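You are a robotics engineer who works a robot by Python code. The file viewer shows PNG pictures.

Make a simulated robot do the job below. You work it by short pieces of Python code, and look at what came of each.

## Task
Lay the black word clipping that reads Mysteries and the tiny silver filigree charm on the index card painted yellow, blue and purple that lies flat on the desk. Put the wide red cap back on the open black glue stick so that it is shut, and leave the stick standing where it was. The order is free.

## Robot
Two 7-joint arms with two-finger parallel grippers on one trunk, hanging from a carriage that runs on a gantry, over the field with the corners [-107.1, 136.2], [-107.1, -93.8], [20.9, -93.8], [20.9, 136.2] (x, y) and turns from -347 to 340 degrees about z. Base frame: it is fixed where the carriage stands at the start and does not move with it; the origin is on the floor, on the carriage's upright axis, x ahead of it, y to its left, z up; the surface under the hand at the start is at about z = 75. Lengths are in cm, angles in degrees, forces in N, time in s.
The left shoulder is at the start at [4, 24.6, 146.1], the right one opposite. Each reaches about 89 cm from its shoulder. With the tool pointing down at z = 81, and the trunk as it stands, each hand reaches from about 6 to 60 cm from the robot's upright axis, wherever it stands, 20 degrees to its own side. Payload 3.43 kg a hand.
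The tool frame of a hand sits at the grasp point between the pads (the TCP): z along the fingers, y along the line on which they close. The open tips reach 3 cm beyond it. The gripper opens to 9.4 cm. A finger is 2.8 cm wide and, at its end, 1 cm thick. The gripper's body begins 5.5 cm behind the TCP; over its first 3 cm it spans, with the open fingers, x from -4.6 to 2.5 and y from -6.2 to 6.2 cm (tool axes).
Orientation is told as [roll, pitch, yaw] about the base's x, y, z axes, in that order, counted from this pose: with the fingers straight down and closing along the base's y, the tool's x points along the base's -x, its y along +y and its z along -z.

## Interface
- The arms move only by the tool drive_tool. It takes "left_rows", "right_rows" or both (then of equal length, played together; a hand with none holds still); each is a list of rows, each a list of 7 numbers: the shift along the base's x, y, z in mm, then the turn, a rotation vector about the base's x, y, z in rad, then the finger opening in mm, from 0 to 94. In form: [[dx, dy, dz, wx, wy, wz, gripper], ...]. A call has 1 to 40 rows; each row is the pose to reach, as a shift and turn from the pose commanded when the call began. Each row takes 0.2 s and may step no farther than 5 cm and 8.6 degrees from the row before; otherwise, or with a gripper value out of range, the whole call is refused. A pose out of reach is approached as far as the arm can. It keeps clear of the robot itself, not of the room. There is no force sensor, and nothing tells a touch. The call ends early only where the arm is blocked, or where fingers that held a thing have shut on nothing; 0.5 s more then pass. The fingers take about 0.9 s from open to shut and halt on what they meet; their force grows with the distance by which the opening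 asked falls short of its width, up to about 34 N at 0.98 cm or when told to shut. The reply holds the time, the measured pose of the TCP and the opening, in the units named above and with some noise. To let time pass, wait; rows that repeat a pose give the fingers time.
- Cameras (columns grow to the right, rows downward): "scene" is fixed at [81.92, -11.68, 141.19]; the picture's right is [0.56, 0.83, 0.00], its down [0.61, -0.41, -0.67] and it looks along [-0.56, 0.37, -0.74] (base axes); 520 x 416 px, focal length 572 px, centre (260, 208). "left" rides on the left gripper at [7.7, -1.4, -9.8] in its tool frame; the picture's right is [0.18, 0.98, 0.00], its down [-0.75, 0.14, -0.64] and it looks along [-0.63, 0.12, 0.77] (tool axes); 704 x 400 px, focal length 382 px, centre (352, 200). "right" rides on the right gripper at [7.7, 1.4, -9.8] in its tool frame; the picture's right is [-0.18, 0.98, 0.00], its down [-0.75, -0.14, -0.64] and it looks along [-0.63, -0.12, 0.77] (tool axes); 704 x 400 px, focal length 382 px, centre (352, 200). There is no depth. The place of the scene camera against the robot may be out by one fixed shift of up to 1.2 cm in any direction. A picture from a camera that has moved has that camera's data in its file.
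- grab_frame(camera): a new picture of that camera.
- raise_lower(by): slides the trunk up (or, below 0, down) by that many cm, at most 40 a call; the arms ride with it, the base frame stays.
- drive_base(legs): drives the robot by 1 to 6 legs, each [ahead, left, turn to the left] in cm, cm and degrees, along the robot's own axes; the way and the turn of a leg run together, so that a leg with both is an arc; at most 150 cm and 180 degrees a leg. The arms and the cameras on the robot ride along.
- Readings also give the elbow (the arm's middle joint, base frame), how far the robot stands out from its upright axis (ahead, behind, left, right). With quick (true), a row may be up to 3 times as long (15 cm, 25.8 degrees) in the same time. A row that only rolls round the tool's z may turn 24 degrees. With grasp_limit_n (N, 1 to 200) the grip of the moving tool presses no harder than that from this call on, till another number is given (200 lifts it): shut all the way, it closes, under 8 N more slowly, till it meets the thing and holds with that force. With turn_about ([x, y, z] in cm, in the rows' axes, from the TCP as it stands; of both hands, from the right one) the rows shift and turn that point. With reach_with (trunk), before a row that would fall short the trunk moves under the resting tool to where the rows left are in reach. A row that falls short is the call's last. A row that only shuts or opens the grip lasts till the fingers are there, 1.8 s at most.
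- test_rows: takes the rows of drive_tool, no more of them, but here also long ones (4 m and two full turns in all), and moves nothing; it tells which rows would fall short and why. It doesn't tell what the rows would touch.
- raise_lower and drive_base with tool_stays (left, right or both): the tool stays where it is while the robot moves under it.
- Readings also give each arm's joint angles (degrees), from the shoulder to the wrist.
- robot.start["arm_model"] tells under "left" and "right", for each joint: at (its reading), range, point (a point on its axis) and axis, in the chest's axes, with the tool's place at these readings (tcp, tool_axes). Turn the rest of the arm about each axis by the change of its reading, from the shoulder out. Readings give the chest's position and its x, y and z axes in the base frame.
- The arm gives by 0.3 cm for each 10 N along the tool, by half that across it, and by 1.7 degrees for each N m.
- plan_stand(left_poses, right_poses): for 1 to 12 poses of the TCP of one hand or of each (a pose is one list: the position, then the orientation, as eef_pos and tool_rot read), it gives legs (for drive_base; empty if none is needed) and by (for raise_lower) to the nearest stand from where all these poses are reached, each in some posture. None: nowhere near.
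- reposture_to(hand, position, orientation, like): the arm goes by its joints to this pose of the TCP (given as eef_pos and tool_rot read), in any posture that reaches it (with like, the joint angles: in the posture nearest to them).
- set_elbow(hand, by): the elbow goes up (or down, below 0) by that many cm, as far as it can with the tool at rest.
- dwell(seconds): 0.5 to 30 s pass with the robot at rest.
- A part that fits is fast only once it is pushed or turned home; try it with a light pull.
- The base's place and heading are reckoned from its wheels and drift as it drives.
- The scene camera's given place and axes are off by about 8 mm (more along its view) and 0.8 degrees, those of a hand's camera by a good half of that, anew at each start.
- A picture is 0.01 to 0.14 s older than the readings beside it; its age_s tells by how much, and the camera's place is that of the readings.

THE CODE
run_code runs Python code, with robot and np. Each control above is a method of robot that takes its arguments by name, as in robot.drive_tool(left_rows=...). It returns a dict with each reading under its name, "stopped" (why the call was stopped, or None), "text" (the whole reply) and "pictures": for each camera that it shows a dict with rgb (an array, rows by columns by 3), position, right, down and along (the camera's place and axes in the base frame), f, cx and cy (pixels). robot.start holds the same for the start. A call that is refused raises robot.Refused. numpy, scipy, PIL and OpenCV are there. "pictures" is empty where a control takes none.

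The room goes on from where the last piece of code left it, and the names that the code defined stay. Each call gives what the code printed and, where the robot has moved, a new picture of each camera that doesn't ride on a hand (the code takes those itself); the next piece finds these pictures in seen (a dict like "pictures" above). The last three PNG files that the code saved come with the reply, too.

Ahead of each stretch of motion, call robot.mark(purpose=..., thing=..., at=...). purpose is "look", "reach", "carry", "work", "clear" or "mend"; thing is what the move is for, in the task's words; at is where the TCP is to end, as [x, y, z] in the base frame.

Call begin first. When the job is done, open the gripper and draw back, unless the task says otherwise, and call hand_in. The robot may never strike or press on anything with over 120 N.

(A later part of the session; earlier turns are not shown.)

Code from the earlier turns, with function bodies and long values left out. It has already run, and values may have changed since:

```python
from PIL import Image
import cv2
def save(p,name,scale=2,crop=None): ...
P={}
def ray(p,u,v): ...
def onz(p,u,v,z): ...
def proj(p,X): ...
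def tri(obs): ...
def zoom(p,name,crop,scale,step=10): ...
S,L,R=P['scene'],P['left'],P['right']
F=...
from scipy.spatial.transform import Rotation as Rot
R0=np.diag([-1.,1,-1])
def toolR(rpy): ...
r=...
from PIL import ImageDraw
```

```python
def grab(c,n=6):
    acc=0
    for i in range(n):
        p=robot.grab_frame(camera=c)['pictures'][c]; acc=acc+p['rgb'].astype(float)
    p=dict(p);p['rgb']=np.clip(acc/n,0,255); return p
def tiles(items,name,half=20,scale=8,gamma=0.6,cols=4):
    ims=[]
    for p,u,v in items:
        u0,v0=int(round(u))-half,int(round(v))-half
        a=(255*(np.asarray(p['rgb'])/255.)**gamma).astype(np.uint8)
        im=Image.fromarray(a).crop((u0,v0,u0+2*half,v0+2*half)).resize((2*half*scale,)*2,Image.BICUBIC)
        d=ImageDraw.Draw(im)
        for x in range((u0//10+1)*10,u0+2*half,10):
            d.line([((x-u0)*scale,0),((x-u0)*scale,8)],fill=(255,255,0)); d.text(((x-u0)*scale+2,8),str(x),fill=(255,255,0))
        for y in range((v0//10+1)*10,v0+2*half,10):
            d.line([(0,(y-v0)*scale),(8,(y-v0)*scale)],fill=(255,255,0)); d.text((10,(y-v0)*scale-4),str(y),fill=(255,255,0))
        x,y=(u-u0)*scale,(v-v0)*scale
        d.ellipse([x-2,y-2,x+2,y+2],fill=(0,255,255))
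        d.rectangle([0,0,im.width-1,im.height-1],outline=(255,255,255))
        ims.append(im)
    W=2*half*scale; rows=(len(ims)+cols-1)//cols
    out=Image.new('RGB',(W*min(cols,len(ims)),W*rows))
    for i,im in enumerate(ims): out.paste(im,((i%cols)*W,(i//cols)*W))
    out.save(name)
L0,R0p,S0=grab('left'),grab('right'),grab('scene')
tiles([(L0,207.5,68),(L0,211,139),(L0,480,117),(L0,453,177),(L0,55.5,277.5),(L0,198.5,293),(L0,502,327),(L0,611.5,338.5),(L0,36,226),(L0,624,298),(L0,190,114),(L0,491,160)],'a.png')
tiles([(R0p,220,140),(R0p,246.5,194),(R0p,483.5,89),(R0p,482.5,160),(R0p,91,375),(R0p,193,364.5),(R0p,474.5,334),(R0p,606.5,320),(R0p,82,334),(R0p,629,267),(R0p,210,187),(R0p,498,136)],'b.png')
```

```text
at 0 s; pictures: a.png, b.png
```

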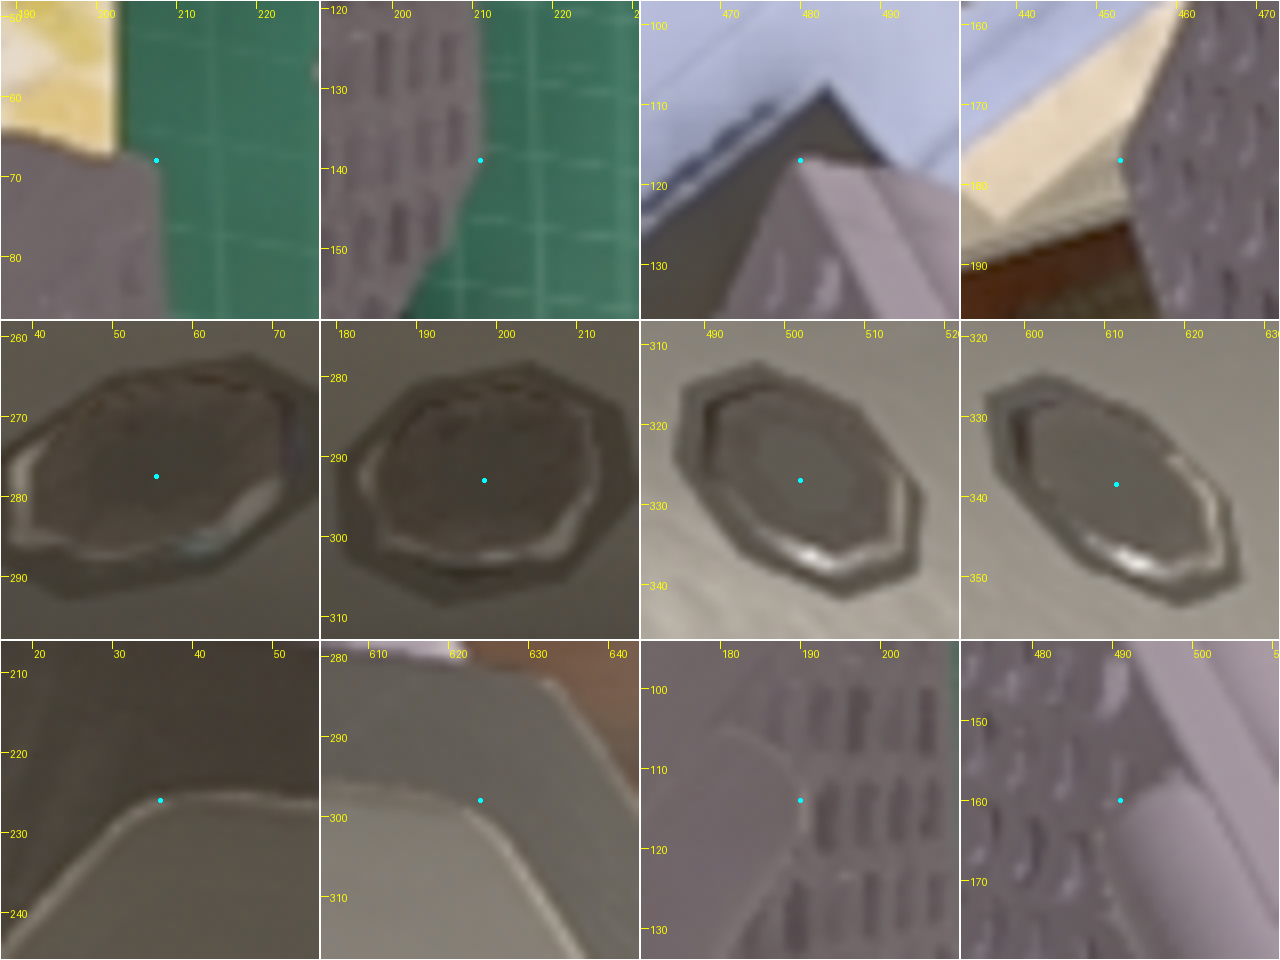

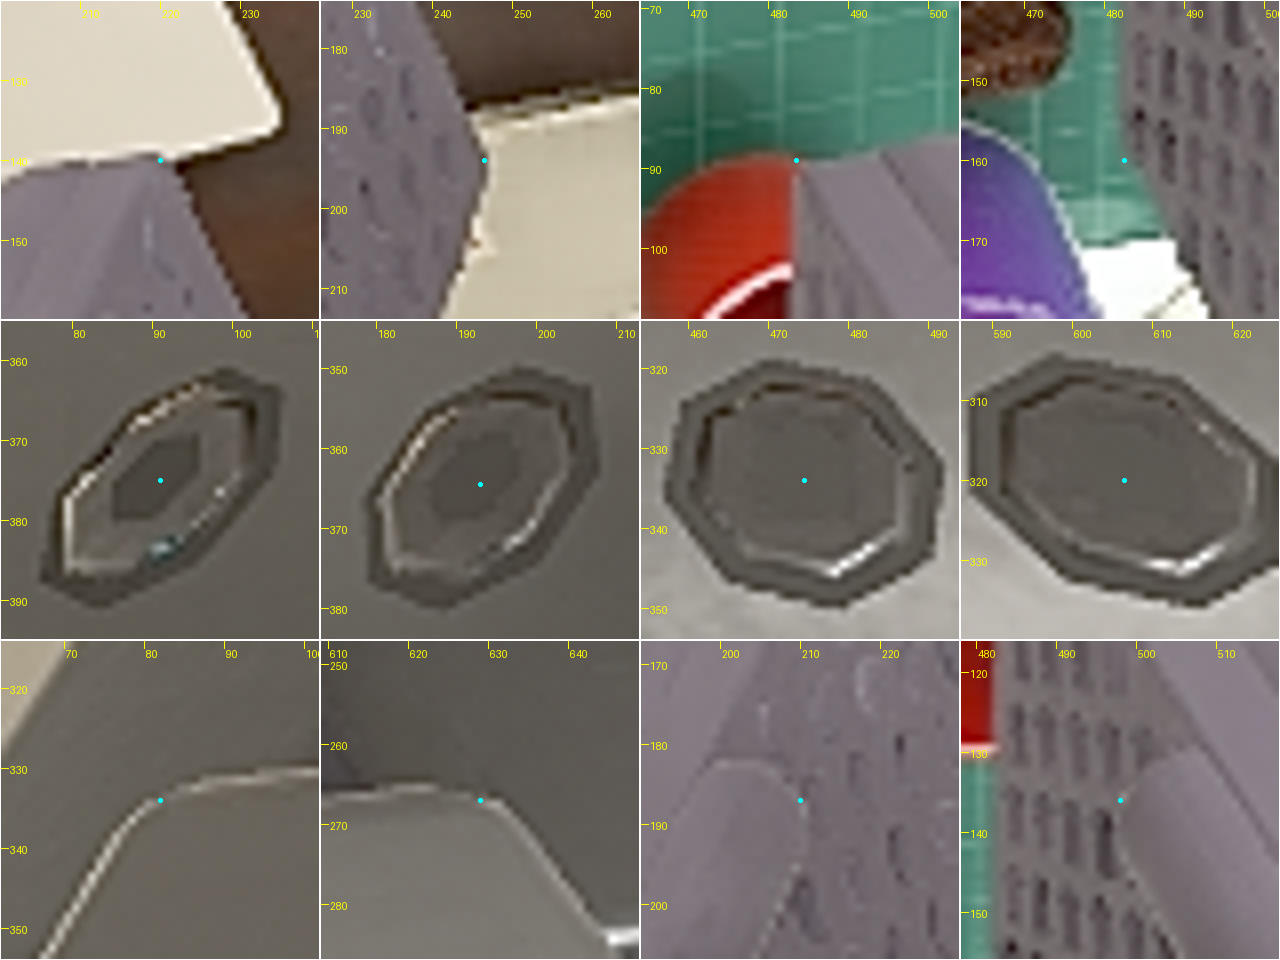

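```python
from scipy.optimize import least_squares
def orth(M):
    U,_,Vt=np.linalg.svd(M);return U@Vt
def mk(right,along):
    right=np.array(right,float);along=np.array(along,float)
    return orth(np.stack([right,np.cross(along,right),along],1))
MOUNT={'left':(np.array([7.7,-1.4,-9.8]),mk([0.1835,0.983,0],[-0.6308,0.1177,0.767])),
       'right':(np.array([7.7,1.4,-9.8]),mk([-0.1835,0.983,0],[-0.6308,-0.1177,0.767])),
       'scene':(np.array(S['position']),mk(S['right'],S['along']))}
VIEW={'L0':dict(cam='left',T=np.array([42.13,30.47,96.87]),R=R0.copy(),p=L0),
      'R0':dict(cam='right',T=np.array([46.16,-3.87,103.29]),R=R0.copy(),p=R0p),
      'S0':dict(cam='scene',T=np.zeros(3),R=np.eye(3),p=S0)}
nm={id(S):'S0',id(L):'L0',id(R):'R0'}
OBS={k:[(nm[id(p)],u,v) for p,u,v in o] for k,o in F.items() if not k.startswith('pencap')}
FLAT=set(OBS)-{'stick_top'}
# gripper obs: (cam, kind, sx, sy, gap, u, v)
GOBS=[('left','tip',1,-1,9.4,207.5,68),('left','tip',-1,-1,9.4,211.3,139),('left','tip',1,1,9.4,479,116.5),('left','tip',-1,1,9.4,452.7,176.5),
('right','tip',1,-1,9.4,221.3,139.5),('right','tip',-1,-1,9.4,247,194),('right','tip',1,1,9.4,483.5,89.5),('right','tip',-1,1,9.4,482,159.5),
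('left','s2',0,-1,0,55.7,277.5),('left','s1',0,-1,0,198.7,293.3),('left','s1',0,1,0,501.8,327),('left','s2',0,1,0,611,339),
('right','s2',0,-1,0,91.3,375.8),('right','s1',0,-1,0,193.3,365),('right','s1',0,1,0,474.4,334.3),('right','s2',0,1,0,606.7,320)]
CAL={c:np.zeros(6) for c in MOUNT}; VD={}
def camview(vn,cal=None,vd=None):
    v=VIEW[vn];c=v['cam'];cal=CAL if cal is None else cal; vd=VD if vd is None else vd
    t,M=MOUNT[c]; t=t+cal[c][:3]; M=M@Rot.from_rotvec(np.radians(cal[c][3:])).as_matrix()
    d=vd.get(vn,np.zeros(6)); Rm=Rot.from_rotvec(np.radians(d[3:])).as_matrix()@v['R']
    M=Rm@M
    return dict(position=v['T']+d[:3]+Rm@t,right=M[:,0],down=M[:,1],along=M[:,2],f=v['p']['f'],cx=v['p']['cx'],cy=v['p']['cy'],rgb=v['p']['rgb'])
def toolcam(c,cal=None):
    cal=CAL if cal is None else cal
    t,M=MOUNT[c]; t=t+cal[c][:3]; M=M@Rot.from_rotvec(np.radians(cal[c][3:])).as_matrix()
    return dict(position=t,right=M[:,0],down=M[:,1],along=M[:,2],f=381.5,cx=352.,cy=200.)
Z0PRIOR=[75.2,1.0]
def BA(verbose=True):
    global CAL,VD,PT,Z0,G
    cams=list(MOUNT); vs=[v for v in VIEW if VIEW[v]['cam']!='scene']; ks=list(OBS)
    X0=[tri([(camview(vn),u,v) for vn,u,v in OBS[k]])[0] if k not in FLAT else onz(camview(OBS[k][0][0]),OBS[k][0][1],OBS[k][0][2],75.2) for k in ks]
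    x0=np.concatenate([np.concatenate([CAL[c] for c in cams]),np.zeros(6*len(vs)),[1.4,3,2.5,-6.5,2,4,75.2],np.ravel(X0)])
    def un(x):
        cal={c:x[6*i:6*i+6] for i,c in enumerate(cams)};o=18
        vd={v:x[o+6*i:o+6*i+6] for i,v in enumerate(vs)};o+=6*len(vs)
        return cal,vd,x[o:o+7],x[o+7:].reshape(-1,3)
    def res(x,show=False):
        cal,vd,g,X=un(x);r=[]
        for c in cams: r+=list(cal[c]/([.6]*3+[.6]*3 if c=='scene' else [.35]*3+[.35]*3))
        for v in vs: r+=list(vd[v]/([.05]*3+[.1]*3))
        r+=[(g[0]-1.4)/.1,(g[1]-3)/.05,(g[2]-2.5)/.3,(g[6]-Z0PRIOR[0])/Z0PRIOR[1]]
        tc={c:toolcam(c,cal) for c in ['left','right']}
        for c,k,sx,sy,gap,u,v in GOBS:
            Xg=[sx*g[0],sy*gap/2,g[1]] if k=='tip' else [g[2],sy*g[4 if k=='s1' else 5],g[3]]
            e=proj(tc[c],Xg)-[u,v]; r+=list(e/(1.0 if k=='tip' else .5))
            if show: print(c,k,sx,sy,gap,e)
        cv={vn:camview(vn,cal,vd) for vn in VIEW}
        for k,Xk in zip(ks,X):
            es=[]
            for vn,u,v in OBS[k]:
                e=proj(cv[vn],Xk)-[u,v]; r+=list(e/.8); es.append((vn,np.round(e,1).tolist()))
            if k in FLAT: r.append((Xk[2]-g[6])/.05)
            if show and not k.startswith('_'): print(k,Xk,es)
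        return np.array(r)
    s=least_squares(res,x0,loss='soft_l1',f_scale=2)
    CAL,VD,G,X=un(s.x);PT=dict(zip(ks,X));Z0=G[6]
    if verbose: res(s.x,True)
    sd=np.sqrt(np.diag(np.linalg.inv(s.jac.T@s.jac)))
    print(CAL,VD,G,'cost',s.cost); print('sd',un(sd)[0],un(sd)[2])
BA()
```

```text
left tip 1 -1 9.4 [-0.02  0.16]
left tip -1 -1 9.4 [0.2  0.11]
left tip 1 1 9.4 [-0.18 -0.  ]
left tip -1 1 9.4 [-0.61  0.42]
right tip 1 -1 9.4 [-0.83 -0.93]
right tip -1 -1 9.4 [0.75 1.  ]
right tip 1 1 9.4 [-0.18  0.89]
right tip -1 1 9.4 [-0.29 -2.58]
left s2 0 -1 0 [0.03 0.02]
left s1 0 -1 0 [-0.01  0.04]
left s1 0 1 0 [-0.11 -0.11]
left s2 0 1 0 [0.15 0.  ]
right s2 0 -1 0 [-0.01 -0.01]
right s1 0 -1 0 [ 0.   -0.23]
right s1 0 1 0 [0.13 0.1 ]
right s2 0 1 0 [-0.07  0.14]
card_near_right [46.29  9.5  75.04] [('S0', [-0.1, 0.2]), ('L0', [0.1, -0.1])]
card_near_left [46.82 19.58 75.03] [('S0', [0.1, -0.0]), ('L0', [-0.1, -0.0])]
card_far_right [54.42  9.08 75.06] [('S0', [-0.3, 0.1]), ('L0', [0.8, -0.4]), ('R0', [-0.5, 0.3])]
card_far_left [54.94 19.21 75.03] [('S0', [0.3, -0.3]), ('R0', [-0.3, -0.0])]
slot1 [47.37 13.24 75.04] [('S0', [-0.1, 0.2]), ('L0', [0.1, -0.1])]
slot2 [47.51 15.75 75.04] [('S0', [-0.1, 0.3]), ('L0', [0.1, -0.1])]
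clip_far_left [49.55  5.71 75.01] [('S0', [0.6, -0.3]), ('L0', [-0.4, 0.1]), ('R0', [-0.0, -0.0])]
clip_far_right [49.51  4.76 75.02] [('S0', [-0.1, 0.2]), ('L0', [-0.2, 0.0]), ('R0', [0.4, 0.0])]
of [59.22 13.39 75.02] [('S0', [-0.1, -0.2]), ('R0', [0.0, 0.2])]
charm [50.54 27.94 75.04] [('S0', [0.3, 0.6]), ('L0', [0.1, -0.4])]
scrap_l [49.77 27.39 75.02] [('S0', [-0.2, -0.3]), ('L0', [-0.0, 0.2])]
scrap_r [49.3  29.53 75.02] [('S0', [-0.6, -0.4]), ('L0', [0.1, 0.4])]
purple_notch [47.16 22.89 75.02] [('S0', [0.8, -0.4]), ('L0', [-0.4, -0.1])]
stick_top [59.36 17.79 83.97] [('S0', [-0.5, 0.6]), ('R0', [0.4, 0.0])]
dot [50.96  2.82 75.03] [('S0', [0.1, -0.0]), ('R0', [-0.1, 0.0])]
dot2 [56.23  5.47 75.02] [('S0', [-0.1, -0.1]), ('R0', [-0.0, -0.1]), ('L0', [-0.0, 0.2])]
{'left': array([-0.84,  0.5 ,  0.46, -0.06, -0.06, -0.11]), 'right': array([-0.16, -0.04,  0.62, -0.05, -0.17,  0.7 ]), 'scene': array([-0.24, -0.34, -0.61,  0.14, -0.11,  0.07])} {'L0': array([-0.01,  0.  , -0.  ,  0.01,  0.03, -0.01]), 'R0': array([ 0.01,  0.  ,  0.01, -0.  , -0.04, -0.01])} [ 1.36  2.98  2.44 -6.32  2.11  3.84 75.03] cost 18.309131239280187
sd {'left': array([0.06, 0.03, 0.07, 0.24, 0.12, 0.07]), 'right': array([0.05, 0.04, 0.07, 0.23, 0.15, 0.09]), 'scene': array([0.46, 0.39, 0.39, 0.33, 0.31, 0.26])} [0.02 0.05 0.09 0.08 0.04 0.06 0.18]
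at 0 s; pictures: none, as the robot has not moved
```

```python
def ortho(p,name,xr,yr,z,ppc=40,gamma=0.8,polys=[],step=1):
    # top view: x down the picture, y to the right
    xs=np.arange(xr[0],xr[1],1/ppc);ys=np.arange(yr[0],yr[1],1/ppc)
    Xg,Yg=np.meshgrid(xs,ys,indexing='ij');Q=np.stack([Xg,Yg,np.full_like(Xg,z)],-1)-p['position']
    w=Q@p['along'];u=p['cx']+p['f']*(Q@p['right'])/w-.5;v=p['cy']+p['f']*(Q@p['down'])/w-.5
    a=(255*(np.asarray(p['rgb'])/255.)**gamma).astype(np.uint8)
    im=Image.fromarray(cv2.remap(a,u.astype(np.float32),v.astype(np.float32),cv2.INTER_CUBIC))
    raw=np.array(im)
    d=ImageDraw.Draw(im)
    for x in range(int(np.ceil(xr[0])),int(xr[1])+1,step):
        d.line([(0,(x-xr[0])*ppc),(8,(x-xr[0])*ppc)],fill=(255,255,0));d.text((10,(x-xr[0])*ppc-4),str(x),fill=(255,255,0))
        for y in range(int(np.ceil(yr[0])),int(yr[1])+1,step): d.point(((y-yr[0])*ppc,(x-xr[0])*ppc),fill=(255,255,0))
    for y in range(int(np.ceil(yr[0])),int(yr[1])+1,step):
        d.line([((y-yr[0])*ppc,0),((y-yr[0])*ppc,8)],fill=(255,255,0));d.text(((y-yr[0])*ppc+2,8),str(y),fill=(255,255,0))
    for pl in polys:
        q=[((b-yr[0])*ppc,(a_-xr[0])*ppc) for a_,b in np.asarray(pl)[:,:2]];d.line(q+q[:1],fill=(0,255,255))
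    if name: im.save(name)
    return im,raw
Sc,Lc,Rc=camview('S0'),camview('L0'),camview('R0')
ortho(Sc,'a.png',(43,68),(-2,36),Z0,34)
ortho(Lc,'b.png',(46,56),(22,34),Z0,90)
for k,o in dict(trig_end=[(Sc,425,198),(Lc,421,154)],trig_top=[(Sc,421.5,167),(Lc,488,112)],body_c=[(Sc,415,207),(Lc,392,150)],body_d=[(Sc,408,169.5),(Lc,473,79)],
  reel=[(Sc,404.5,206),(Lc,427,87)],smallreel=[(Sc,416,240),(Lc,370,144)],clear_top=[(Sc,399,170),(Lc,458,23)],nose=[(Sc,460,260),(Lc,345,238)],bl_corner=[(Sc,410,257.5),(Lc,365,122.5)],
  sticky=[(Sc,476.5,183),(Lc,588,116)],hand_c=[(Sc,409,167),(Lc,496,62)],hand_d=[(Sc,426,165),(Lc,520,93)],redtop=[(Sc,473,214),(Lc,418,230)]).items(): print(k,tri(o))
def circ(c,r,z,n=60):
    t=np.linspace(0,2*np.pi,n);return np.stack([c[0]+r*np.cos(t),c[1]+r*np.sin(t),np.full(n,z)],1)
def overlay(p,curves,crop,scale,gamma=.7):
    a=(255*(np.asarray(p['rgb'])/255.)**gamma).astype(np.uint8)
    im=Image.fromarray(a).crop(crop);im=im.resize((int(im.width*scale),int(im.height*scale)),Image.BICUBIC);d=ImageDraw.Draw(im)
    for c in curves:
        d.line([tuple((proj(p,X)-crop[:2])*scale) for X in c],fill=(0,255,255))
    return im
def hcat(ims,name):
    out=Image.new('RGB',(sum(i.width for i in ims),max(i.height for i in ims)));x=0
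    for i in ims: out.paste(i,(x,0));x+=i.width
    out.save(name)
rim=[(Sc,275.2,385.5),(Sc,303.8,386),(Sc,289,372.6),(Sc,290,399),(Lc,34.3,154),(Lc,47,145.5),(Lc,60,149),(Lc,43,169),(Rc,467.7,119),(Rc,480,130),(Rc,481,102)]
def fitrim(obs,x0):
    s=least_squares(lambda x:[np.linalg.norm(onz(p,u,v,x[2])[:2]-x[:2])-x[3] for p,u,v in obs],x0);return s.x,s.fun
cap,e=fitrim(rim,[59,7,78,1.7]);print(cap,e)
cc=[circ(cap,cap[3],cap[2]),circ(cap,cap[3],Z0)]
st=PT['stick_top']
sc=[circ(st,1.35,st[2]),circ(st,1.55,Z0),circ(st,1.55,81.2)]
hcat([overlay(Sc,cc+sc,(265,295,395,416),5),overlay(Rc,cc+sc,(450,60,660,160),4)],'c.png')
```

```text
trig_end (array([49.02, 37.09, 83.26]), [array([ 0.2, -0.1]), array([-0.3, -0.3])])
trig_top (array([44.79, 40.18, 84.1 ]), [array([-0.7,  0.4]), array([1.3, 1.1])])
body_c (array([49.29, 35.05, 82.9 ]), [array([ 0.3, -0.1]), array([-0.4, -0.4])])
body_d (array([43.37, 38.97, 83.05]), [array([-1.7,  0.7]), array([2.9, 2.8])])
reel (array([45.94, 37.26, 78.73]), [array([ 0., -0.]), array([-0., -0.])])
smallreel (array([51.59, 34.1 , 78.73]), [array([ 0.1, -0. ]), array([-0.1, -0.1])])
clear_top (array([41.33, 38.2 , 81.44]), [array([-8.1,  2.2]), array([12.5, 15.2])])
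nose (array([59.01, 33.38, 82.73]), [array([-0.3,  0.1]), array([0.3, 0.3])])
bl_corner (array([51.67, 33.81, 75.03]), [array([-0.1,  0. ]), array([0.1, 0.1])])
sticky (array([46.98, 52.68, 75.84]), [array([ 0.3, -0.2]), array([-0.5, -0.3])])
hand_c (array([42.39, 40.38, 82.04]), [array([-1.6,  0.7]), array([2.8, 2.7])])
hand_d (array([43.81, 42.48, 82.5 ]), [array([-0.8,  0.5]), array([1.6, 1.4])])
redtop (array([55.37, 38.82, 84.54]), [array([-1.6,  0.9]), array([2.1, 2. ])])
[58.93  7.09 78.05  1.64] [ 0.01  0.03 -0.05 -0.01 -0.02 -0.    0.04  0.09 -0.02 -0.07  0.01]
at 0 s; pictures: a.png, b.png, c.png
```

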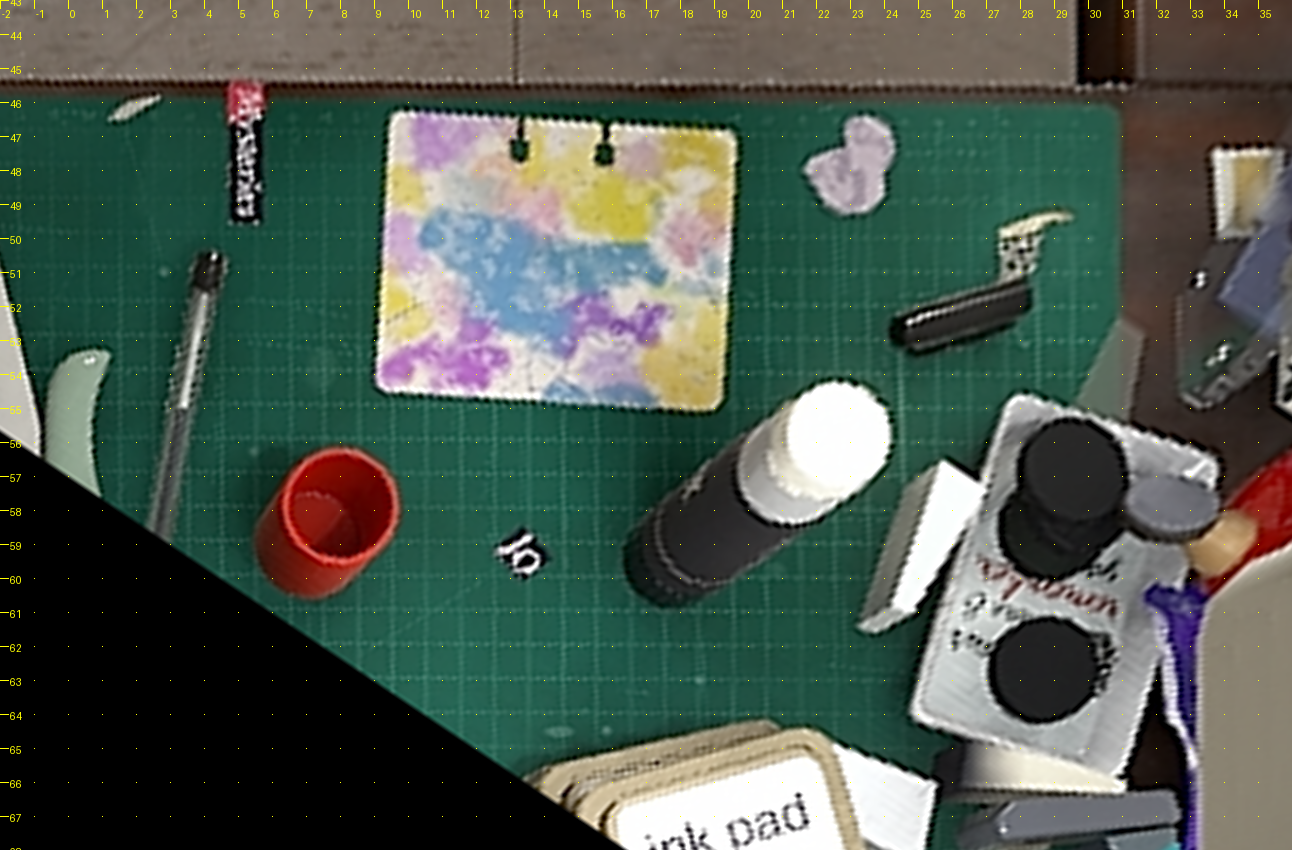

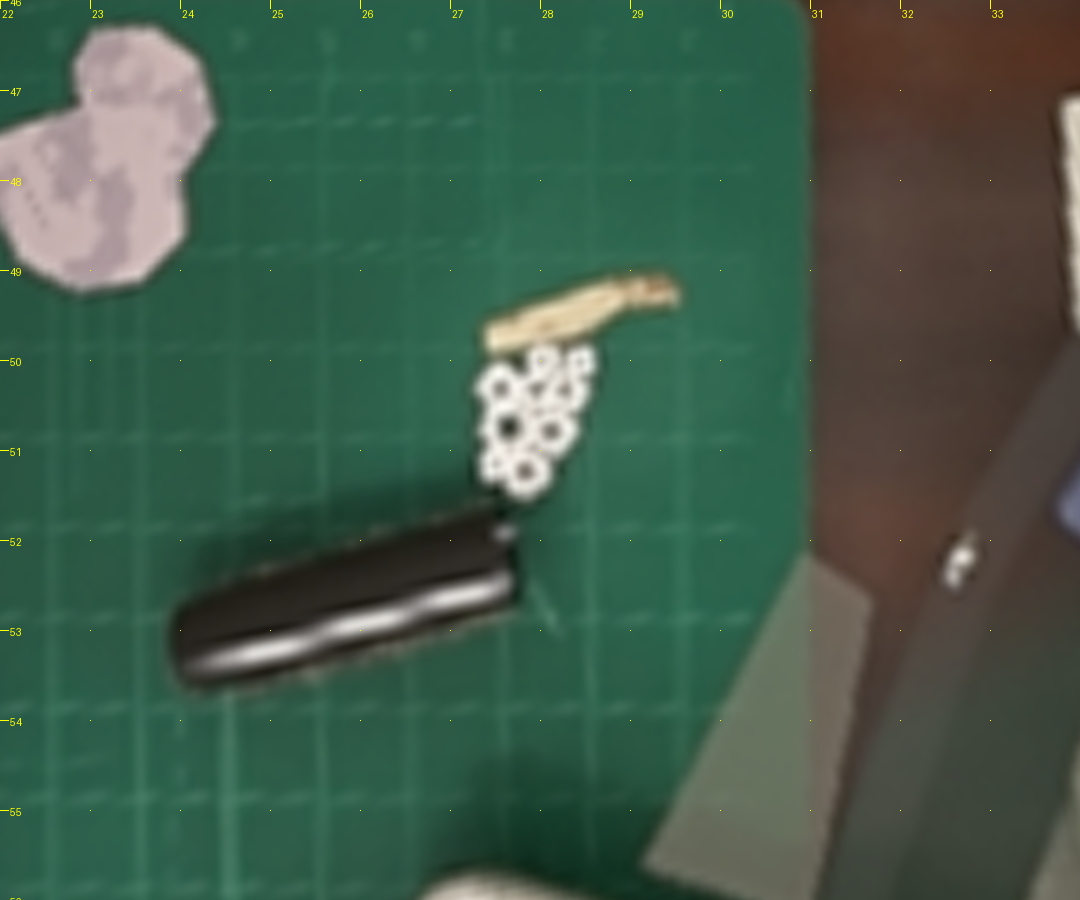

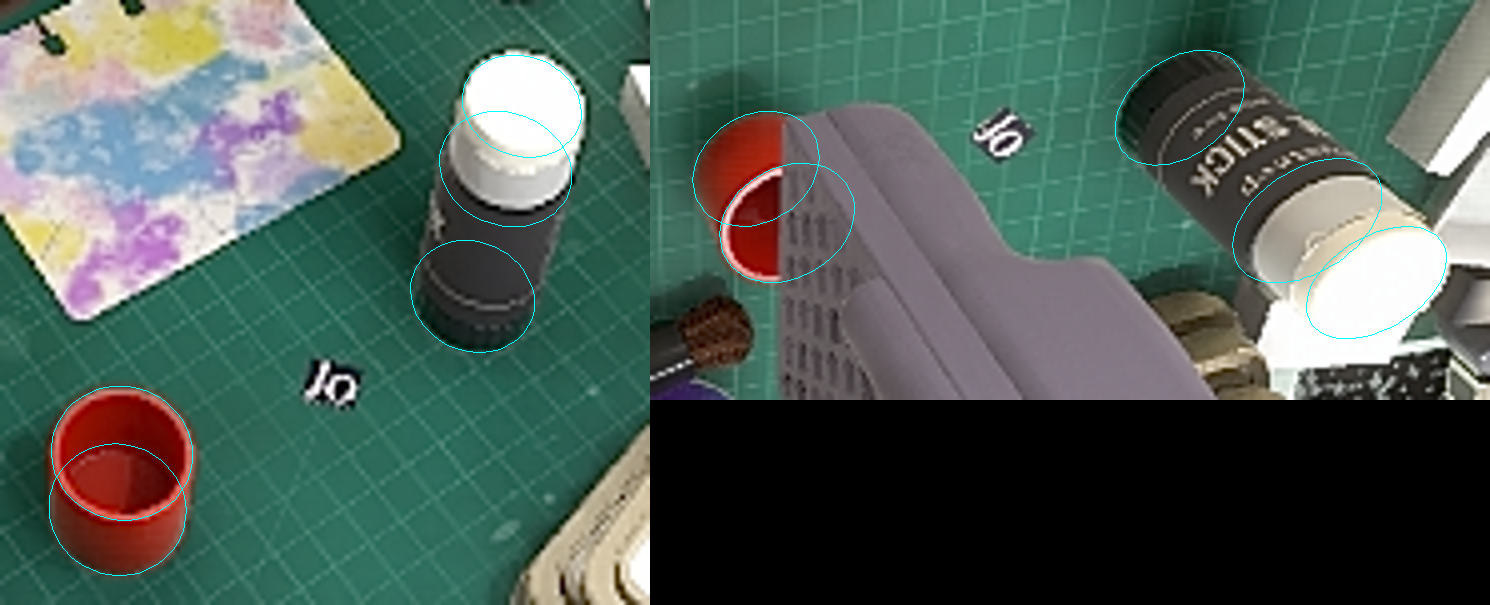

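```python
tl,tr=toolcam('left'),toolcam('right')
for k,o in dict(corner_m=[(tl,36,226),(tr,82,334)],corner_p=[(tl,623,299),(tr,629,267)],bar_m=[(tl,190,114),(tr,210,187)],bar_p=[(tl,490,162),(tr,498,136)],
   bar2_m=[(tl,180,105),(tr,199,182)],bar2_p=[(tl,498,156),(tr,507,129)],outer_m=[(tl,122,99),(tr,153,194)],outer_p=[(tl,547,169),(tr,563,125)]).items(): print(k,tri(o))
for k,o in dict(screw=[(Sc,432,259.3),(Lc,331,204)],tapeend=[(Sc,440,265),(Lc,316,229)],tape2=[(Sc,425,213),(Lc,385,162)],h1=[(Sc,404.8,256.7),(Lc,351,125.5)]).items(): print(k,tri(o))

from scipy.spatial.transform import Slerp, RotationSpline
from scipy.interpolate import PchipInterpolator
CMD={'left':[VIEW['L0']['T'].copy(),R0.copy(),94.],'right':[VIEW['R0']['T'].copy(),R0.copy(),94.]}
def path(h,wps,v=3.0,w=6.0,n=None):
    # wps: list of (pos,R,gap); smooth curve with eased ends
    P0,Rr,g0=CMD[h]; pts=[(P0,Rr,g0)]+[(np.array(a,float),b,c) for a,b,c in wps]
    d=[max(np.linalg.norm(b[0]-a[0])/v,np.degrees(Rot.from_matrix(b[1]@a[1].T).magnitude())/w,1e-3) for a,b in zip(pts,pts[1:])]
    s=np.concatenate([[0],np.cumsum(d)])
    if n is None: n=max(2,int(np.ceil(s[-1]*1.25))+1)
    fp=PchipInterpolator(s,np.array([p[0] for p in pts]));fr=Slerp(s,Rot.from_matrix([p[1] for p in pts]))
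    t=(np.arange(n)+.5)/n; vel=np.minimum(1,np.minimum(t,1-t)/.25); ss=np.clip(np.cumsum(vel)/vel.sum()*s[-1],0,s[-1])
    return [(fp(x),fr(x).as_matrix(),float(np.interp(x,s,[p[2] for p in pts]))) for x in ss]
def rows(h,poses):
    P0,Rr,_=CMD[h]
    return [[*map(float,(p-P0)*10),*map(float,Rot.from_matrix(Rm@Rr.T).as_rotvec()),float(g)] for p,Rm,g in poses]
LOG=[]
def report(r,hs):
    for h in hs:
        e=np.degrees(Rot.from_matrix(toolR(r[h+'_tool_rot'])@CMD[h][1].T).as_rotvec())
        print(h,'cmd',CMD[h][0],'read',r[h+'_eef_pos'],'diff',np.array(r[h+'_eef_pos'])-CMD[h][0],'rot',r[h+'_tool_rot'],'roterr',e,'gap',r[h+'_finger_gap'],'joints',r[h+'_joint angles'])
    print('t',r['clock'],'stopped',r['stopped'],'chest',r['chest position'])
def go(left=None,right=None,**kw):
    global last
    a={h+'_rows':rows(h,ps) for h,ps in (('left',left),('right',right)) if ps}
    r=robot.drive_tool(**a,**kw); last=r; hs=[]
    for h,ps in (('left',left),('right',right)):
        if ps: CMD[h]=[np.array(ps[-1][0],float),ps[-1][1].copy(),ps[-1][2]];hs.append(h)
    LOG.append(({h:[np.copy(x) for x in CMD[h]] for h in CMD},{k:v for k,v in r.items() if k!='pictures'}))
    report(r,hs)
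    if r['stopped']: print(r['text'])
    return r
def test(left=None,right=None):
    a={h+'_rows':rows(h,[(np.array(p,float),Rm,g) for p,Rm,g in ps]) for h,ps in (('left',left),('right',right)) if ps}
    print(robot.test_rows(**a)['text'])
Rch=toolR([0,7,0]); print(Rch[:,2])
Rx=lambda a:Rot.from_euler('x',a,degrees=True).as_matrix()
Ry=lambda a:Rot.from_euler('y',a,degrees=True).as_matrix()
Rz=lambda a:Rot.from_euler('z',a,degrees=True).as_matrix()
RhR=Rx(90)@R0; RhL=Ry(90)@Rx(-90)@R0
print(RhR,RhL)
test(left=[([50,28,84],Rch,22),([50,28,78.2],Rch,22),([50,16.5,78.3],Rch,22),([44,24,100],RhL,60),([44,15,100],RhL,60),([59.4,17.8,92],R0,60),([59.4,17.8,85],R0,60)])
test(right=[([47.8,5.2,84],R0,22),([47.8,5.2,78],R0,22),([50.5,12.5,78],R0,22),([58.9,7.1,79],R0,60),([44,9,100],RhR,60),([44,0,100],RhR,60)])
```

```text
corner_m (array([ 2.31, -4.65, -5.41]), [array([0. , 0.2]), array([-0.1, -0.2])])
corner_p (array([ 2.4 ,  4.57, -5.49]), [array([0. , 0.1]), array([-0.1, -0.1])])
bar_m (array([ 1.11, -4.44,  0.36]), [array([0., 0.]), array([-0., -0.])])
bar_p (array([1.17, 4.43, 0.35]), [array([-0.1, -0.8]), array([0.3, 0.7])])
bar2_m (array([ 1.35, -4.69,  0.35]), [array([-0.1, -0.4]), array([0.2, 0.3])])
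bar2_p (array([1.25, 4.74, 0.59]), [array([0.1, 0.5]), array([-0.2, -0.5])])
outer_m (array([ 1.52, -5.95, -0.13]), [array([-0.1, -0.3]), array([0.1, 0.2])])
outer_p (array([ 1.45,  6.01, -0.02]), [array([-0. , -0.1]), array([0. , 0.1])])
screw (array([56.41, 31.61, 81.4 ]), [array([ 0.5, -0.2]), array([-0.6, -0.6])])
tapeend (array([58.22, 30.69, 82.84]), [array([ 0.2, -0.1]), array([-0.2, -0.2])])
tape2 (array([50.72, 35.13, 82.75]), [array([-2. ,  0.8]), array([2.8, 2.7])])
h1 (array([51.64, 32.52, 76.1 ]), [array([-0.3,  0.1]), array([0.3, 0.3])])
[-0.12  0.   -0.99]
[[-1.  0.  0.]
 [ 0.  0.  1.]
 [ 0.  1. -0.]] [[-0. -1. -0.]
 [ 0.  0. -1.]
 [ 1. -0. -0.]]
left hand would fall short: row 4, 5, 6 (row 4: joint 4, 6 at its end (1 is at the shoulder); short by 4.4 cm and 21.0 degrees; another posture of the arm reaches the last pose; with reach_with the robot looks for a place from which the rows are in reach)
right hand would fall short: row 1, 2, 3, 4, 5 (row 1: the arm would meet the robot's body; short by 0.9 cm and 0.0 degrees; another posture of the arm reaches the last pose; with reach_with the robot looks for a place from which the rows are in reach)
at 0 s; pictures: scene
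```

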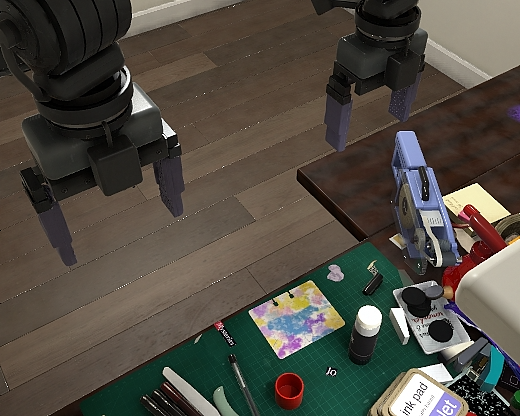

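```python
AM=robot.start['arm_model']
def fk(h,q):
    m=AM[h];Rm=np.eye(3);t=np.zeros(3);pts=[]
    for a0,p,ax,qi in zip(m['at'],m['point'],m['axis'],q):
        p=np.array(p);pts.append(Rm@p+t);Ri=Rot.from_rotvec(np.array(ax)/np.linalg.norm(ax)*np.radians(qi-a0)).as_matrix()
        t=t+Rm@(p-Ri@p);Rm=Rm@Ri
    return Rm@m['tcp']+t,Rm@np.array(m['tool_axes']).T,pts
def ik(h,P,Rm,chest,q0):
    rg=np.array(AM[h]['range']);q0=np.clip(q0,rg[:,0]+4,rg[:,1]-4)
    def f(q):
        p,r,_=fk(h,q);return np.concatenate([p+chest-P,np.degrees(Rot.from_matrix(r@Rm.T).as_rotvec()),.01*(q-q0),[.1*min(0,q[1]-3)]])
    s=least_squares(f,q0,bounds=(rg[:,0]+3,rg[:,1]-3));return s.x,np.abs(s.fun[:6]).max()
def rpy(Rm): return Rot.from_matrix(Rm@R0.T).as_euler('xyz',degrees=True)
def pose(p,Rm): return [*map(float,p),*map(float,rpy(Rm))]
RhL=Ry(60)@Rx(-90)@R0;RhR=Ry(-30)@Rx(90)@R0
lp=[([50,28,78.2],Rch),([50,16.5,78.3],Rch),([47,22,102],RhL),([47,15,102],RhL),([59.4,17.8,92],R0),([59.4,17.8,85],R0)]
rp=[([47.8,5.2,84],R0),([47.8,5.2,78],R0),([50.5,12.5,78],R0),([58.9,7.1,79],R0),([47,10,102],RhR),([47,3,102],RhR)]
print(robot.plan_stand(left_poses=[pose(*a) for a in lp],right_poses=[pose(*a) for a in rp])['text'])
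for chest in ([0,0,146.1],[8,14,146.1],[12,14,146.1],[8,14,138]):
    print(chest)
    for h,ps in (('left',lp),('right',rp)):
        q=np.array(AM[h]['at'])
        for p,Rm in ps:
            q,e=ik(h,np.array(p),Rm,np.array(chest),q);print(' ',h,p,np.round(q),round(e,2))
```

```text
legs: [[15.0, 7.5, 0.0]]
by: -20.0
[0, 0, 146.1]
  left [50, 28, 78.2] [ 27.   2.   3.  33.  -1. -68.  -3.] 0.06
  left [50, 16.5, 78.3] [ 32.  -1. -15.  27. -19. -63.  30.] 0.04
  left [47, 22, 102] [  40.   10.  106.    5.  -47. -112.   58.] 3.17
  left [47, 15, 102] [  39.    3.  110.    5.  -69. -112.   78.] 2.49
  left [59.4, 17.8, 92] [ 38.   3. -12.  42. -42. -75.  49.] 0.03
  left [59.4, 17.8, 85] [ 45.  -1. -16.  17. -22. -59.  31.] 0.18
  right [47.8, 5.2, 84] [ 31. -13. -38.  36. -25. -66.  62.] 0.27
  right [47.8, 5.2, 78] [ 35. -19. -34.  16. -10. -54.  46.] 1.32
  right [50.5, 12.5, 78] [ 35. -20. -39.  21. -15. -57.  55.] 4.09
  right [58.9, 7.1, 79] [ 42. -20. -25.  13.  -5. -56.  35.] 5.93
  right [47, 10, 102] [ 38. -10.  37.   5. -81. -38.   7.] 0.37
  right [47, 3, 102] [ 37.  -8.  72.   5. -81. -72.  -0.] 1.23
[8, 14, 146.1]
  left [50, 28, 78.2] [ 11.  -1. -15.  57. -15. -74.  29.] 0.03
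  left [50, 16.5, 78.3] [ 25.  -5. -35.  39. -34. -64.  64.] 0.11
  left [47, 22, 102] [ 11.  22. -18.  69. -81.  27. 139.] 0.02
  left [47, 15, 102] [ 11.  16. -21.  71. -76.  22. 141.] 0.0
  left [59.4, 17.8, 92] [ 52.   3. -70.  45. -71. -37. 119.] 0.02
  left [59.4, 17.8, 85] [ 45.  -3. -57.  29. -54. -45.  93.] 0.15
  right [47.8, 5.2, 84] [  2.   1. -24.  78. -10. -80.  34.] 0.01
  right [47.8, 5.2, 78] [  8.   2. -28.  63. -16. -68.  43.] 0.01
  right [50.5, 12.5, 78] [ 24.  -3. -44.  44. -30. -60.  69.] 0.08
  right [58.9, 7.1, 79] [ 36.  -6. -35.  23. -27. -53.  54.] 0.24
  right [47, 10, 102] [ 11.  16. -16.  69. -81.  21.  49.] 0.01
  right [47, 3, 102] [ 12.  26. -21.  68. -81.  32.  48.] 0.0
[12, 14, 146.1]
  left [50, 28, 78.2] [  4.   0. -15.  66. -12. -76.  26.] 0.02
  left [50, 16.5, 78.3] [ 16.  -2. -35.  51. -33. -69.  65.] 0.06
  left [47, 22, 102] [  3.  22. -14.  78. -81.  25. 140.] 0.02
  left [47, 15, 102] [  3.  16. -18.  79. -76.  19. 142.] 0.0
  left [59.4, 17.8, 92] [ 46.   7. -64.  58. -76. -45. 124.] 0.01
  left [59.4, 17.8, 85] [ 44.   3. -70.  44. -61. -40. 111.] 0.01
  right [47.8, 5.2, 84] [ -4.   2. -26.  85.  -0. -80.  27.] 0.01
  right [47.8, 5.2, 78] [  0.   2. -28.  71.  -7. -70.  34.] 0.01
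  right [50.5, 12.5, 78] [ 15.  -0. -42.  56. -23. -65.  62.] 0.04
  right [58.9, 7.1, 79] [ 29.   0. -40.  40. -35. -57.  67.] 0.04
  right [47, 10, 102] [  3.  16. -13.  78. -81.  19.  50.] 0.01
  right [47, 3, 102] [  4.  27. -16.  77. -81.  30.  49.] 0.0
[8, 14, 138]
  left [50, 28, 78.2] [  5.  -3. -13.  78.  -0. -90.  13.] 0.03
  left [50, 16.5, 78.3] [ 12.  -7. -23.  67. -24. -87.  47.] 0.07
  left [47, 22, 102] [  39.   -4.  111.    5.  -81. -112.   88.] 9.35
  left [47, 15, 102] [ 37.  -8.  95.   5. -81. -96.  88.] 8.8
  left [59.4, 17.8, 92] [  31.  -13.   -3.   59.  -81. -100.   91.] 0.4
  left [59.4, 17.8, 85] [ 39.  -1. -36.  49. -71. -68.  99.] 0.04
  right [47.8, 5.2, 84] [  0.   1. -27.  93.  12. -93.  15.] 0.02
  right [47.8, 5.2, 78] [  1.   0. -24.  83.  -4. -84.  28.] 0.02
  right [50.5, 12.5, 78] [ 13.  -3. -31.  68. -28. -80.  58.] 0.04
  right [58.9, 7.1, 79] [ 30.   0. -29.  50. -47. -71.  71.] 0.03
  right [47, 10, 102] [  6.  17.  -9.  89. -81.  17.  65.] 0.02
  right [47, 3, 102] [  6.  27. -10.  88. -81.  27.  65.] 0.0
at 0 s; pictures: scene
```

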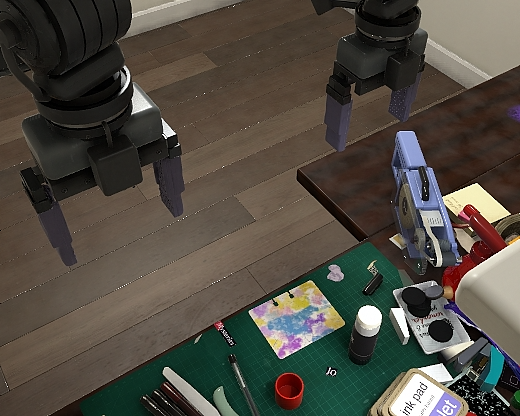

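```python
def ikm(h,P,Rm,chest,q0):
    rg=np.array(AM[h]['range'],float);lo=rg[:,0].copy();hi=rg[:,1].copy();lo[1]=-12;lo[3]=15
    def f(q):
        p,r,_=fk(h,q);m=np.minimum(q-lo,hi-q)
        return np.concatenate([10*(p+chest-P),10*np.degrees(Rot.from_matrix(r@Rm.T).as_rotvec()),np.exp(-m/15)])
    s=least_squares(f,q0,max_nfev=60);return s.x,np.abs(s.fun[:6]).max()/10,np.minimum(s.x-lo,hi-s.x).min()
for chest in ([14,13,146.1],[18,13,146.1],[14,13,140]):
    print(chest)
    for h,ps in (('left',[lp[0],lp[1],lp[4],lp[5]]),('right',rp[1:4])):
        for p,Rm in ps:
            q,e,m=ikm(h,np.array(p),Rm,np.array(chest),np.array([15,3,-35,60,-25,-70,55.]));print(' ',h,p,np.round(q),round(e,2),round(m))
    for x,z in ((48,100),(52,100),(48,108),(52,110),(44,100)):
        for y in (15,21):
            q,e,m=ikm('left',np.array([x,y,z]),Ry(45)@Rx(-90)@R0,np.array(chest),np.array([10,25,-20,75,-70,25,120.]));print('  H',x,y,z,np.round(q),round(e,2),round(m))
```

```text
[14, 13, 146.1]
  left [50, 28, 78.2] [ 14.  14. -35.  62. -55. -61.  82.] 0.0 26
  left [50, 16.5, 78.3] [ 27.   4. -58.  50. -55. -52. 101.] 0.0 16
  left [59.4, 17.8, 92] [ 16.  -4. -18.  73. -55. -89.  73.] 0.0 8
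  left [59.4, 17.8, 85] [ 33.   5. -51.  53. -60. -57. 100.] 0.0 17
  right [47.8, 5.2, 78] [ 16.  15. -54.  68. -44. -59.  91.] 0.0 27
  right [50.5, 12.5, 78] [ 27.   4. -66.  53. -46. -52. 102.] 0.0 16
  right [58.9, 7.1, 79] [ 31.   3. -51.  42. -44. -52.  83.] 0.0 15
  H 48 15 100 [ 11.  32. -47.  83. -47.  37. 140.] 0.0 32
  H 48 21 100 [ 11.  39. -47.  83. -47.  44. 140.] 0.0 32
  H 52 15 100 [ 18.  30. -49.  76. -48.  40. 140.] 0.0 32
  H 52 21 100 [ 18.  37. -50.  76. -48.  47. 140.] 0.0 32
  H 48 15 108 [  4.  33. -33.  99. -53.  28. 148.] 0.0 24
  H 48 21 108 [  3.  40. -31.  99. -53.  35. 148.] 0.0 24
  H 52 15 110 [ 10.  31. -31.  96. -56.  28. 150.] 0.0 22
  H 52 21 110 [  9.  38. -30.  96. -56.  35. 150.] 0.0 22
  H 44 15 100 [  5.  34. -45.  89. -45.  35. 139.] 0.0 33
  H 44 21 100 [  5.  41. -45.  89. -46.  42. 139.] 0.0 33
[18, 13, 146.1]
  left [50, 28, 78.2] [  7.  16. -33.  71. -54. -64.  81.] 0.0 28
  left [50, 16.5, 78.3] [ 20.   7. -55.  59. -55. -58. 101.] 0.0 19
  left [59.4, 17.8, 92] [  5.  -2. -30.  87.  11. -92.  19.] 0.0 10
  left [59.4, 17.8, 85] [ 22.   7. -42.  65. -59. -67.  95.] 0.0 19
  right [47.8, 5.2, 78] [ 17.  19. -65.  74. -46. -56. 104.] 0.0 31
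  right [50.5, 12.5, 78] [ 24.   7. -68.  61. -46. -55. 106.] 0.0 19
  right [58.9, 7.1, 79] [ 29.   8. -59.  52. -49. -51.  96.] 0.0 20
  H 48 15 100 [  5.  34. -45.  89. -45.  35. 139.] 0.0 33
  H 48 21 100 [  5.  41. -45.  89. -46.  42. 139.] 0.0 33
  H 52 15 100 [ 11.  32. -47.  83. -47.  37. 140.] 0.0 32
  H 52 21 100 [ 11.  39. -47.  83. -47.  44. 140.] 0.0 32
  H 48 15 108 [ -2.  34. -31. 105. -52.  26. 147.] 0.0 25
  H 48 21 108 [ -4.  42. -28. 105. -52.  34. 147.] 0.0 25
  H 52 15 110 [  3.  32. -29. 102. -55.  26. 150.] 0.0 22
  H 52 21 110 [  1.  40. -27. 103. -55.  33. 150.] 0.0 22
  H 44 15 100 [ -1.  36. -45.  94. -43.  34. 137.] 0.0 35
  H 44 21 100 [ -2.  43. -43.  94. -44.  41. 137.] 0.0 35
[14, 13, 140]
  left [50, 28, 78.2] [  2.   3. -10.  79. -56. -84.  65.] 0.0 15
  left [50, 16.5, 78.3] [ 13.   0. -30.  67. -61. -79.  88.] 0.0 12
  left [59.4, 17.8, 92] [  14.   -2.  -37.   87.   37. -102.   -1.] 0.0 10
  left [59.4, 17.8, 85] [ 19.  -3. -20.  69. -60. -85.  80.] 0.0 9
  right [47.8, 5.2, 78] [  6.  11. -35.  82. -52. -74.  86.] 0.0 23
  right [50.5, 12.5, 78] [ 20.   5. -50.  68. -57. -67. 103.] 0.0 17
  right [58.9, 7.1, 79] [ 29.   6. -46.  57. -60. -61.  96.] 0.0 18
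  H 48 15 100 [  6.  33. -36.  95. -52.  30. 146.] 0.0 26
  H 48 21 100 [  5.  40. -35.  96. -52.  37. 146.] 0.0 26
  H 52 15 100 [ 12.  31. -38.  89. -53.  32. 146.] 0.0 26
  H 52 21 100 [ 12.  39. -38.  89. -53.  39. 146.] 0.0 26
  H 48 15 108 [  1.  30. -23. 109. -59.  22. 155.] 0.0 17
  H 48 21 108 [ -1.  38. -19. 109. -59.  30. 155.] 0.0 17
  H 52 15 110 [  8.  28. -22. 105. -62.  22. 158.] 0.0 14
  H 52 21 110 [  6.  36. -19. 105. -62.  30. 158.] 0.0 14
  H 44 15 100 [ -1.  35. -35. 101. -50.  28. 145.] 0.0 27
  H 44 21 100 [ -2.  42. -32. 101. -50.  36. 145.] 0.0 27
at 0 s; pictures: none, as the robot has not moved
```

```python
robot.mark(purpose='reach',thing='black word clipping that reads Mysteries',at=[47.8,5.2,78.0])
r=robot.drive_base(legs=[[16,13,0]],tool_stays='both');print(r['text'])
L1,R1,S1=grab('left'),grab('right'),grab('scene')
save(L1,'a.png',1.5);save(R1,'b.png',1.5)
r1=r
```

```text
clock: 2.3
left_eef_pos: [42.08, 30.21, 96.77]
left_tool_rot: [0.1, 0.0, 0.1]
left_finger_gap: 9.4
left_joint angles: [-12.7, 1.1, -0.8, 113.1, 5.1, -100.5, -3.9]
left_elbow: [5.94, 30.43, 112.18]
right_eef_pos: [46.02, -4.21, 103.3]
right_tool_rot: [0.1, -0.1, 0.0]
right_finger_gap: 9.4
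right_joint angles: [2.6, 1.7, -26.6, 109.2, 7.5, -110.9, 19.6]
right_elbow: [14.63, -19.58, 112.43]
trunk travel left (down, up): [-69.4, 8.7]
robot x, y, heading: [6.41, 5.1, 0.0]
stands out: [44.7, 9.4, 31.4, 31.4]
chest position: [6.18, 4.99, 146.05]
chest axes: [[1.0, 0.0, 0.0], [0.0, 1.0, -0.0001], [0.0, 0.0001, 1.0]]
cut short: leg 1
at 2 s; pictures: scene, a.png, b.png
```

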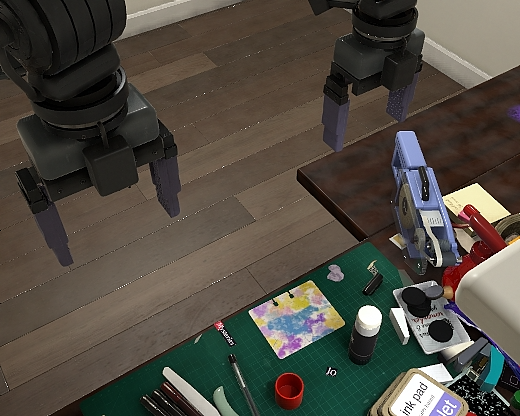

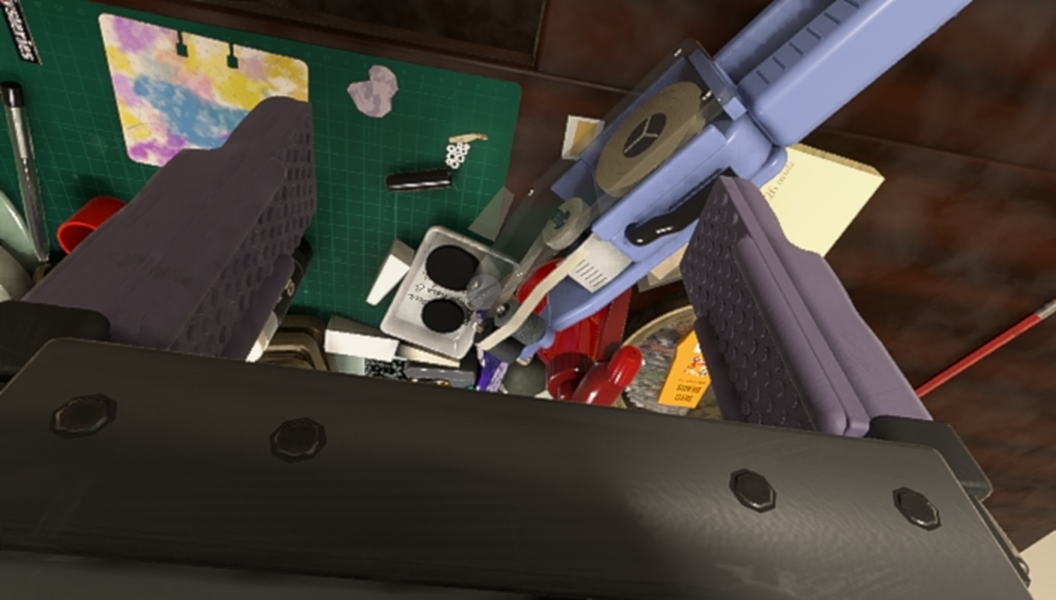

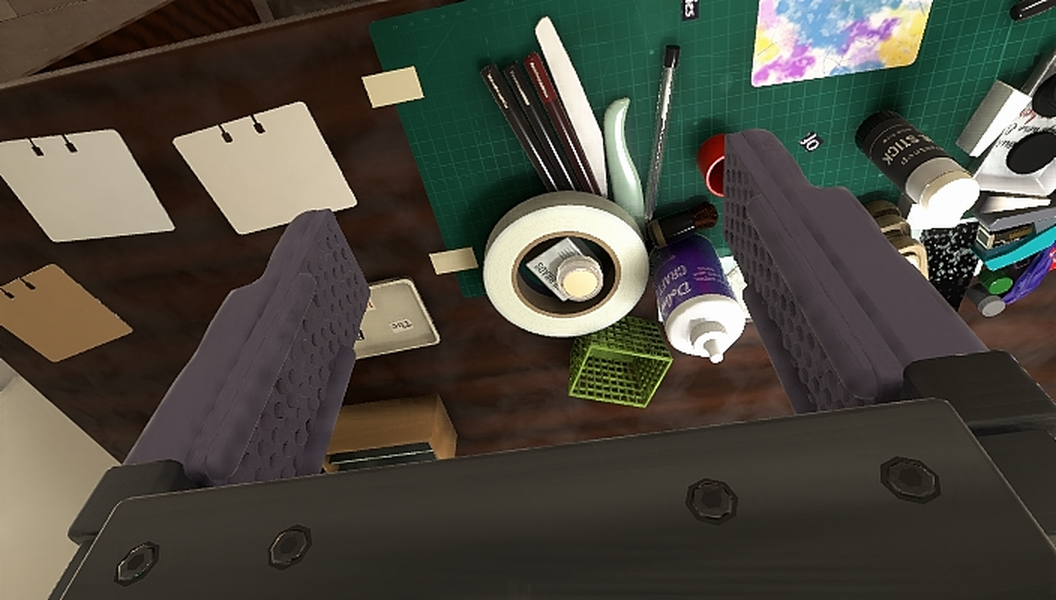

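```python
def toolfromcam(c,p):
    t,M=MOUNT[c];Rm=mk(p['right'],p['along'])@M.T;return p['position']-Rm@t,Rm
for h,p in (('left',L1),('right',R1)):
    T,Rm=toolfromcam(h,p);Tk=fk(h,r1[h+'_joint angles'])[0]+r1['chest position']
    print(h,T,rpy(Rm),r1[h+'_eef_pos'],Tk)
    CMD[h][0]=(T+np.array(r1[h+'_eef_pos'])+Tk)/3
d=np.array([-10,-8,0])
test(left=[(CMD['left'][0]+d/2,R0,94),(CMD['left'][0]+d,R0,94)])
test(right=[(CMD['right'][0]+d/2,R0,94),(CMD['right'][0]+d,R0,94)])
test(right=[([47.8,5.2,88],R0,24),([47.8,5.2,84],R0,24),([47.8,5.2,78],R0,24),([50.5,12.5,78],R0,24),([58.9,7.1,79],R0,24)])
test(right=[([47.8,5.2,85],R0,24),(d+[47.8,5.2,85],R0,24),(d+[47.8,5.2,78],R0,24),(d+[50.5,12.5,78],R0,24),(d+[58.9,7.1,84],R0,24),(d+[58.9,7.1,79],R0,24)])
test(left=[(d+CMD['left'][0],R0,94)]+[(d+p,Rm,50) for p,Rm in lp])
```

```text
left [41.91 30.02 96.95] [ 0.02  0.06 -0.  ] [42.08, 30.21, 96.77] [41.83 30.2  96.76]
right [ 46.1   -4.16 103.31] [ 0.02  0.06 -0.02] [46.02, -4.21, 103.3] [ 45.93  -4.19 103.2 ]
every row is in reach
right hand would fall short: row 2 (row 2: the arm would meet the robot's body; short by 2.0 cm and 0.0 degrees; another posture of the arm reaches the last pose; with reach_with the robot looks for a place from which the rows are in reach)
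right hand would fall short: row 4, 5 (row 4: the arm would meet the robot's body; short by 4.7 cm and 0.0 degrees; the last pose is in reach with the trunk moved by -15.0 cm; with reach_with the robot looks for a place from which the rows are in reach)
every row is in reach
left hand would fall short: row 4 (row 4: the arm would meet the robot's body; short by 19.7 cm and 81.0 degrees; another posture of the arm reaches the last pose; with reach_with the robot looks for a place from which the rows are in reach)
at 2 s; pictures: scene
```

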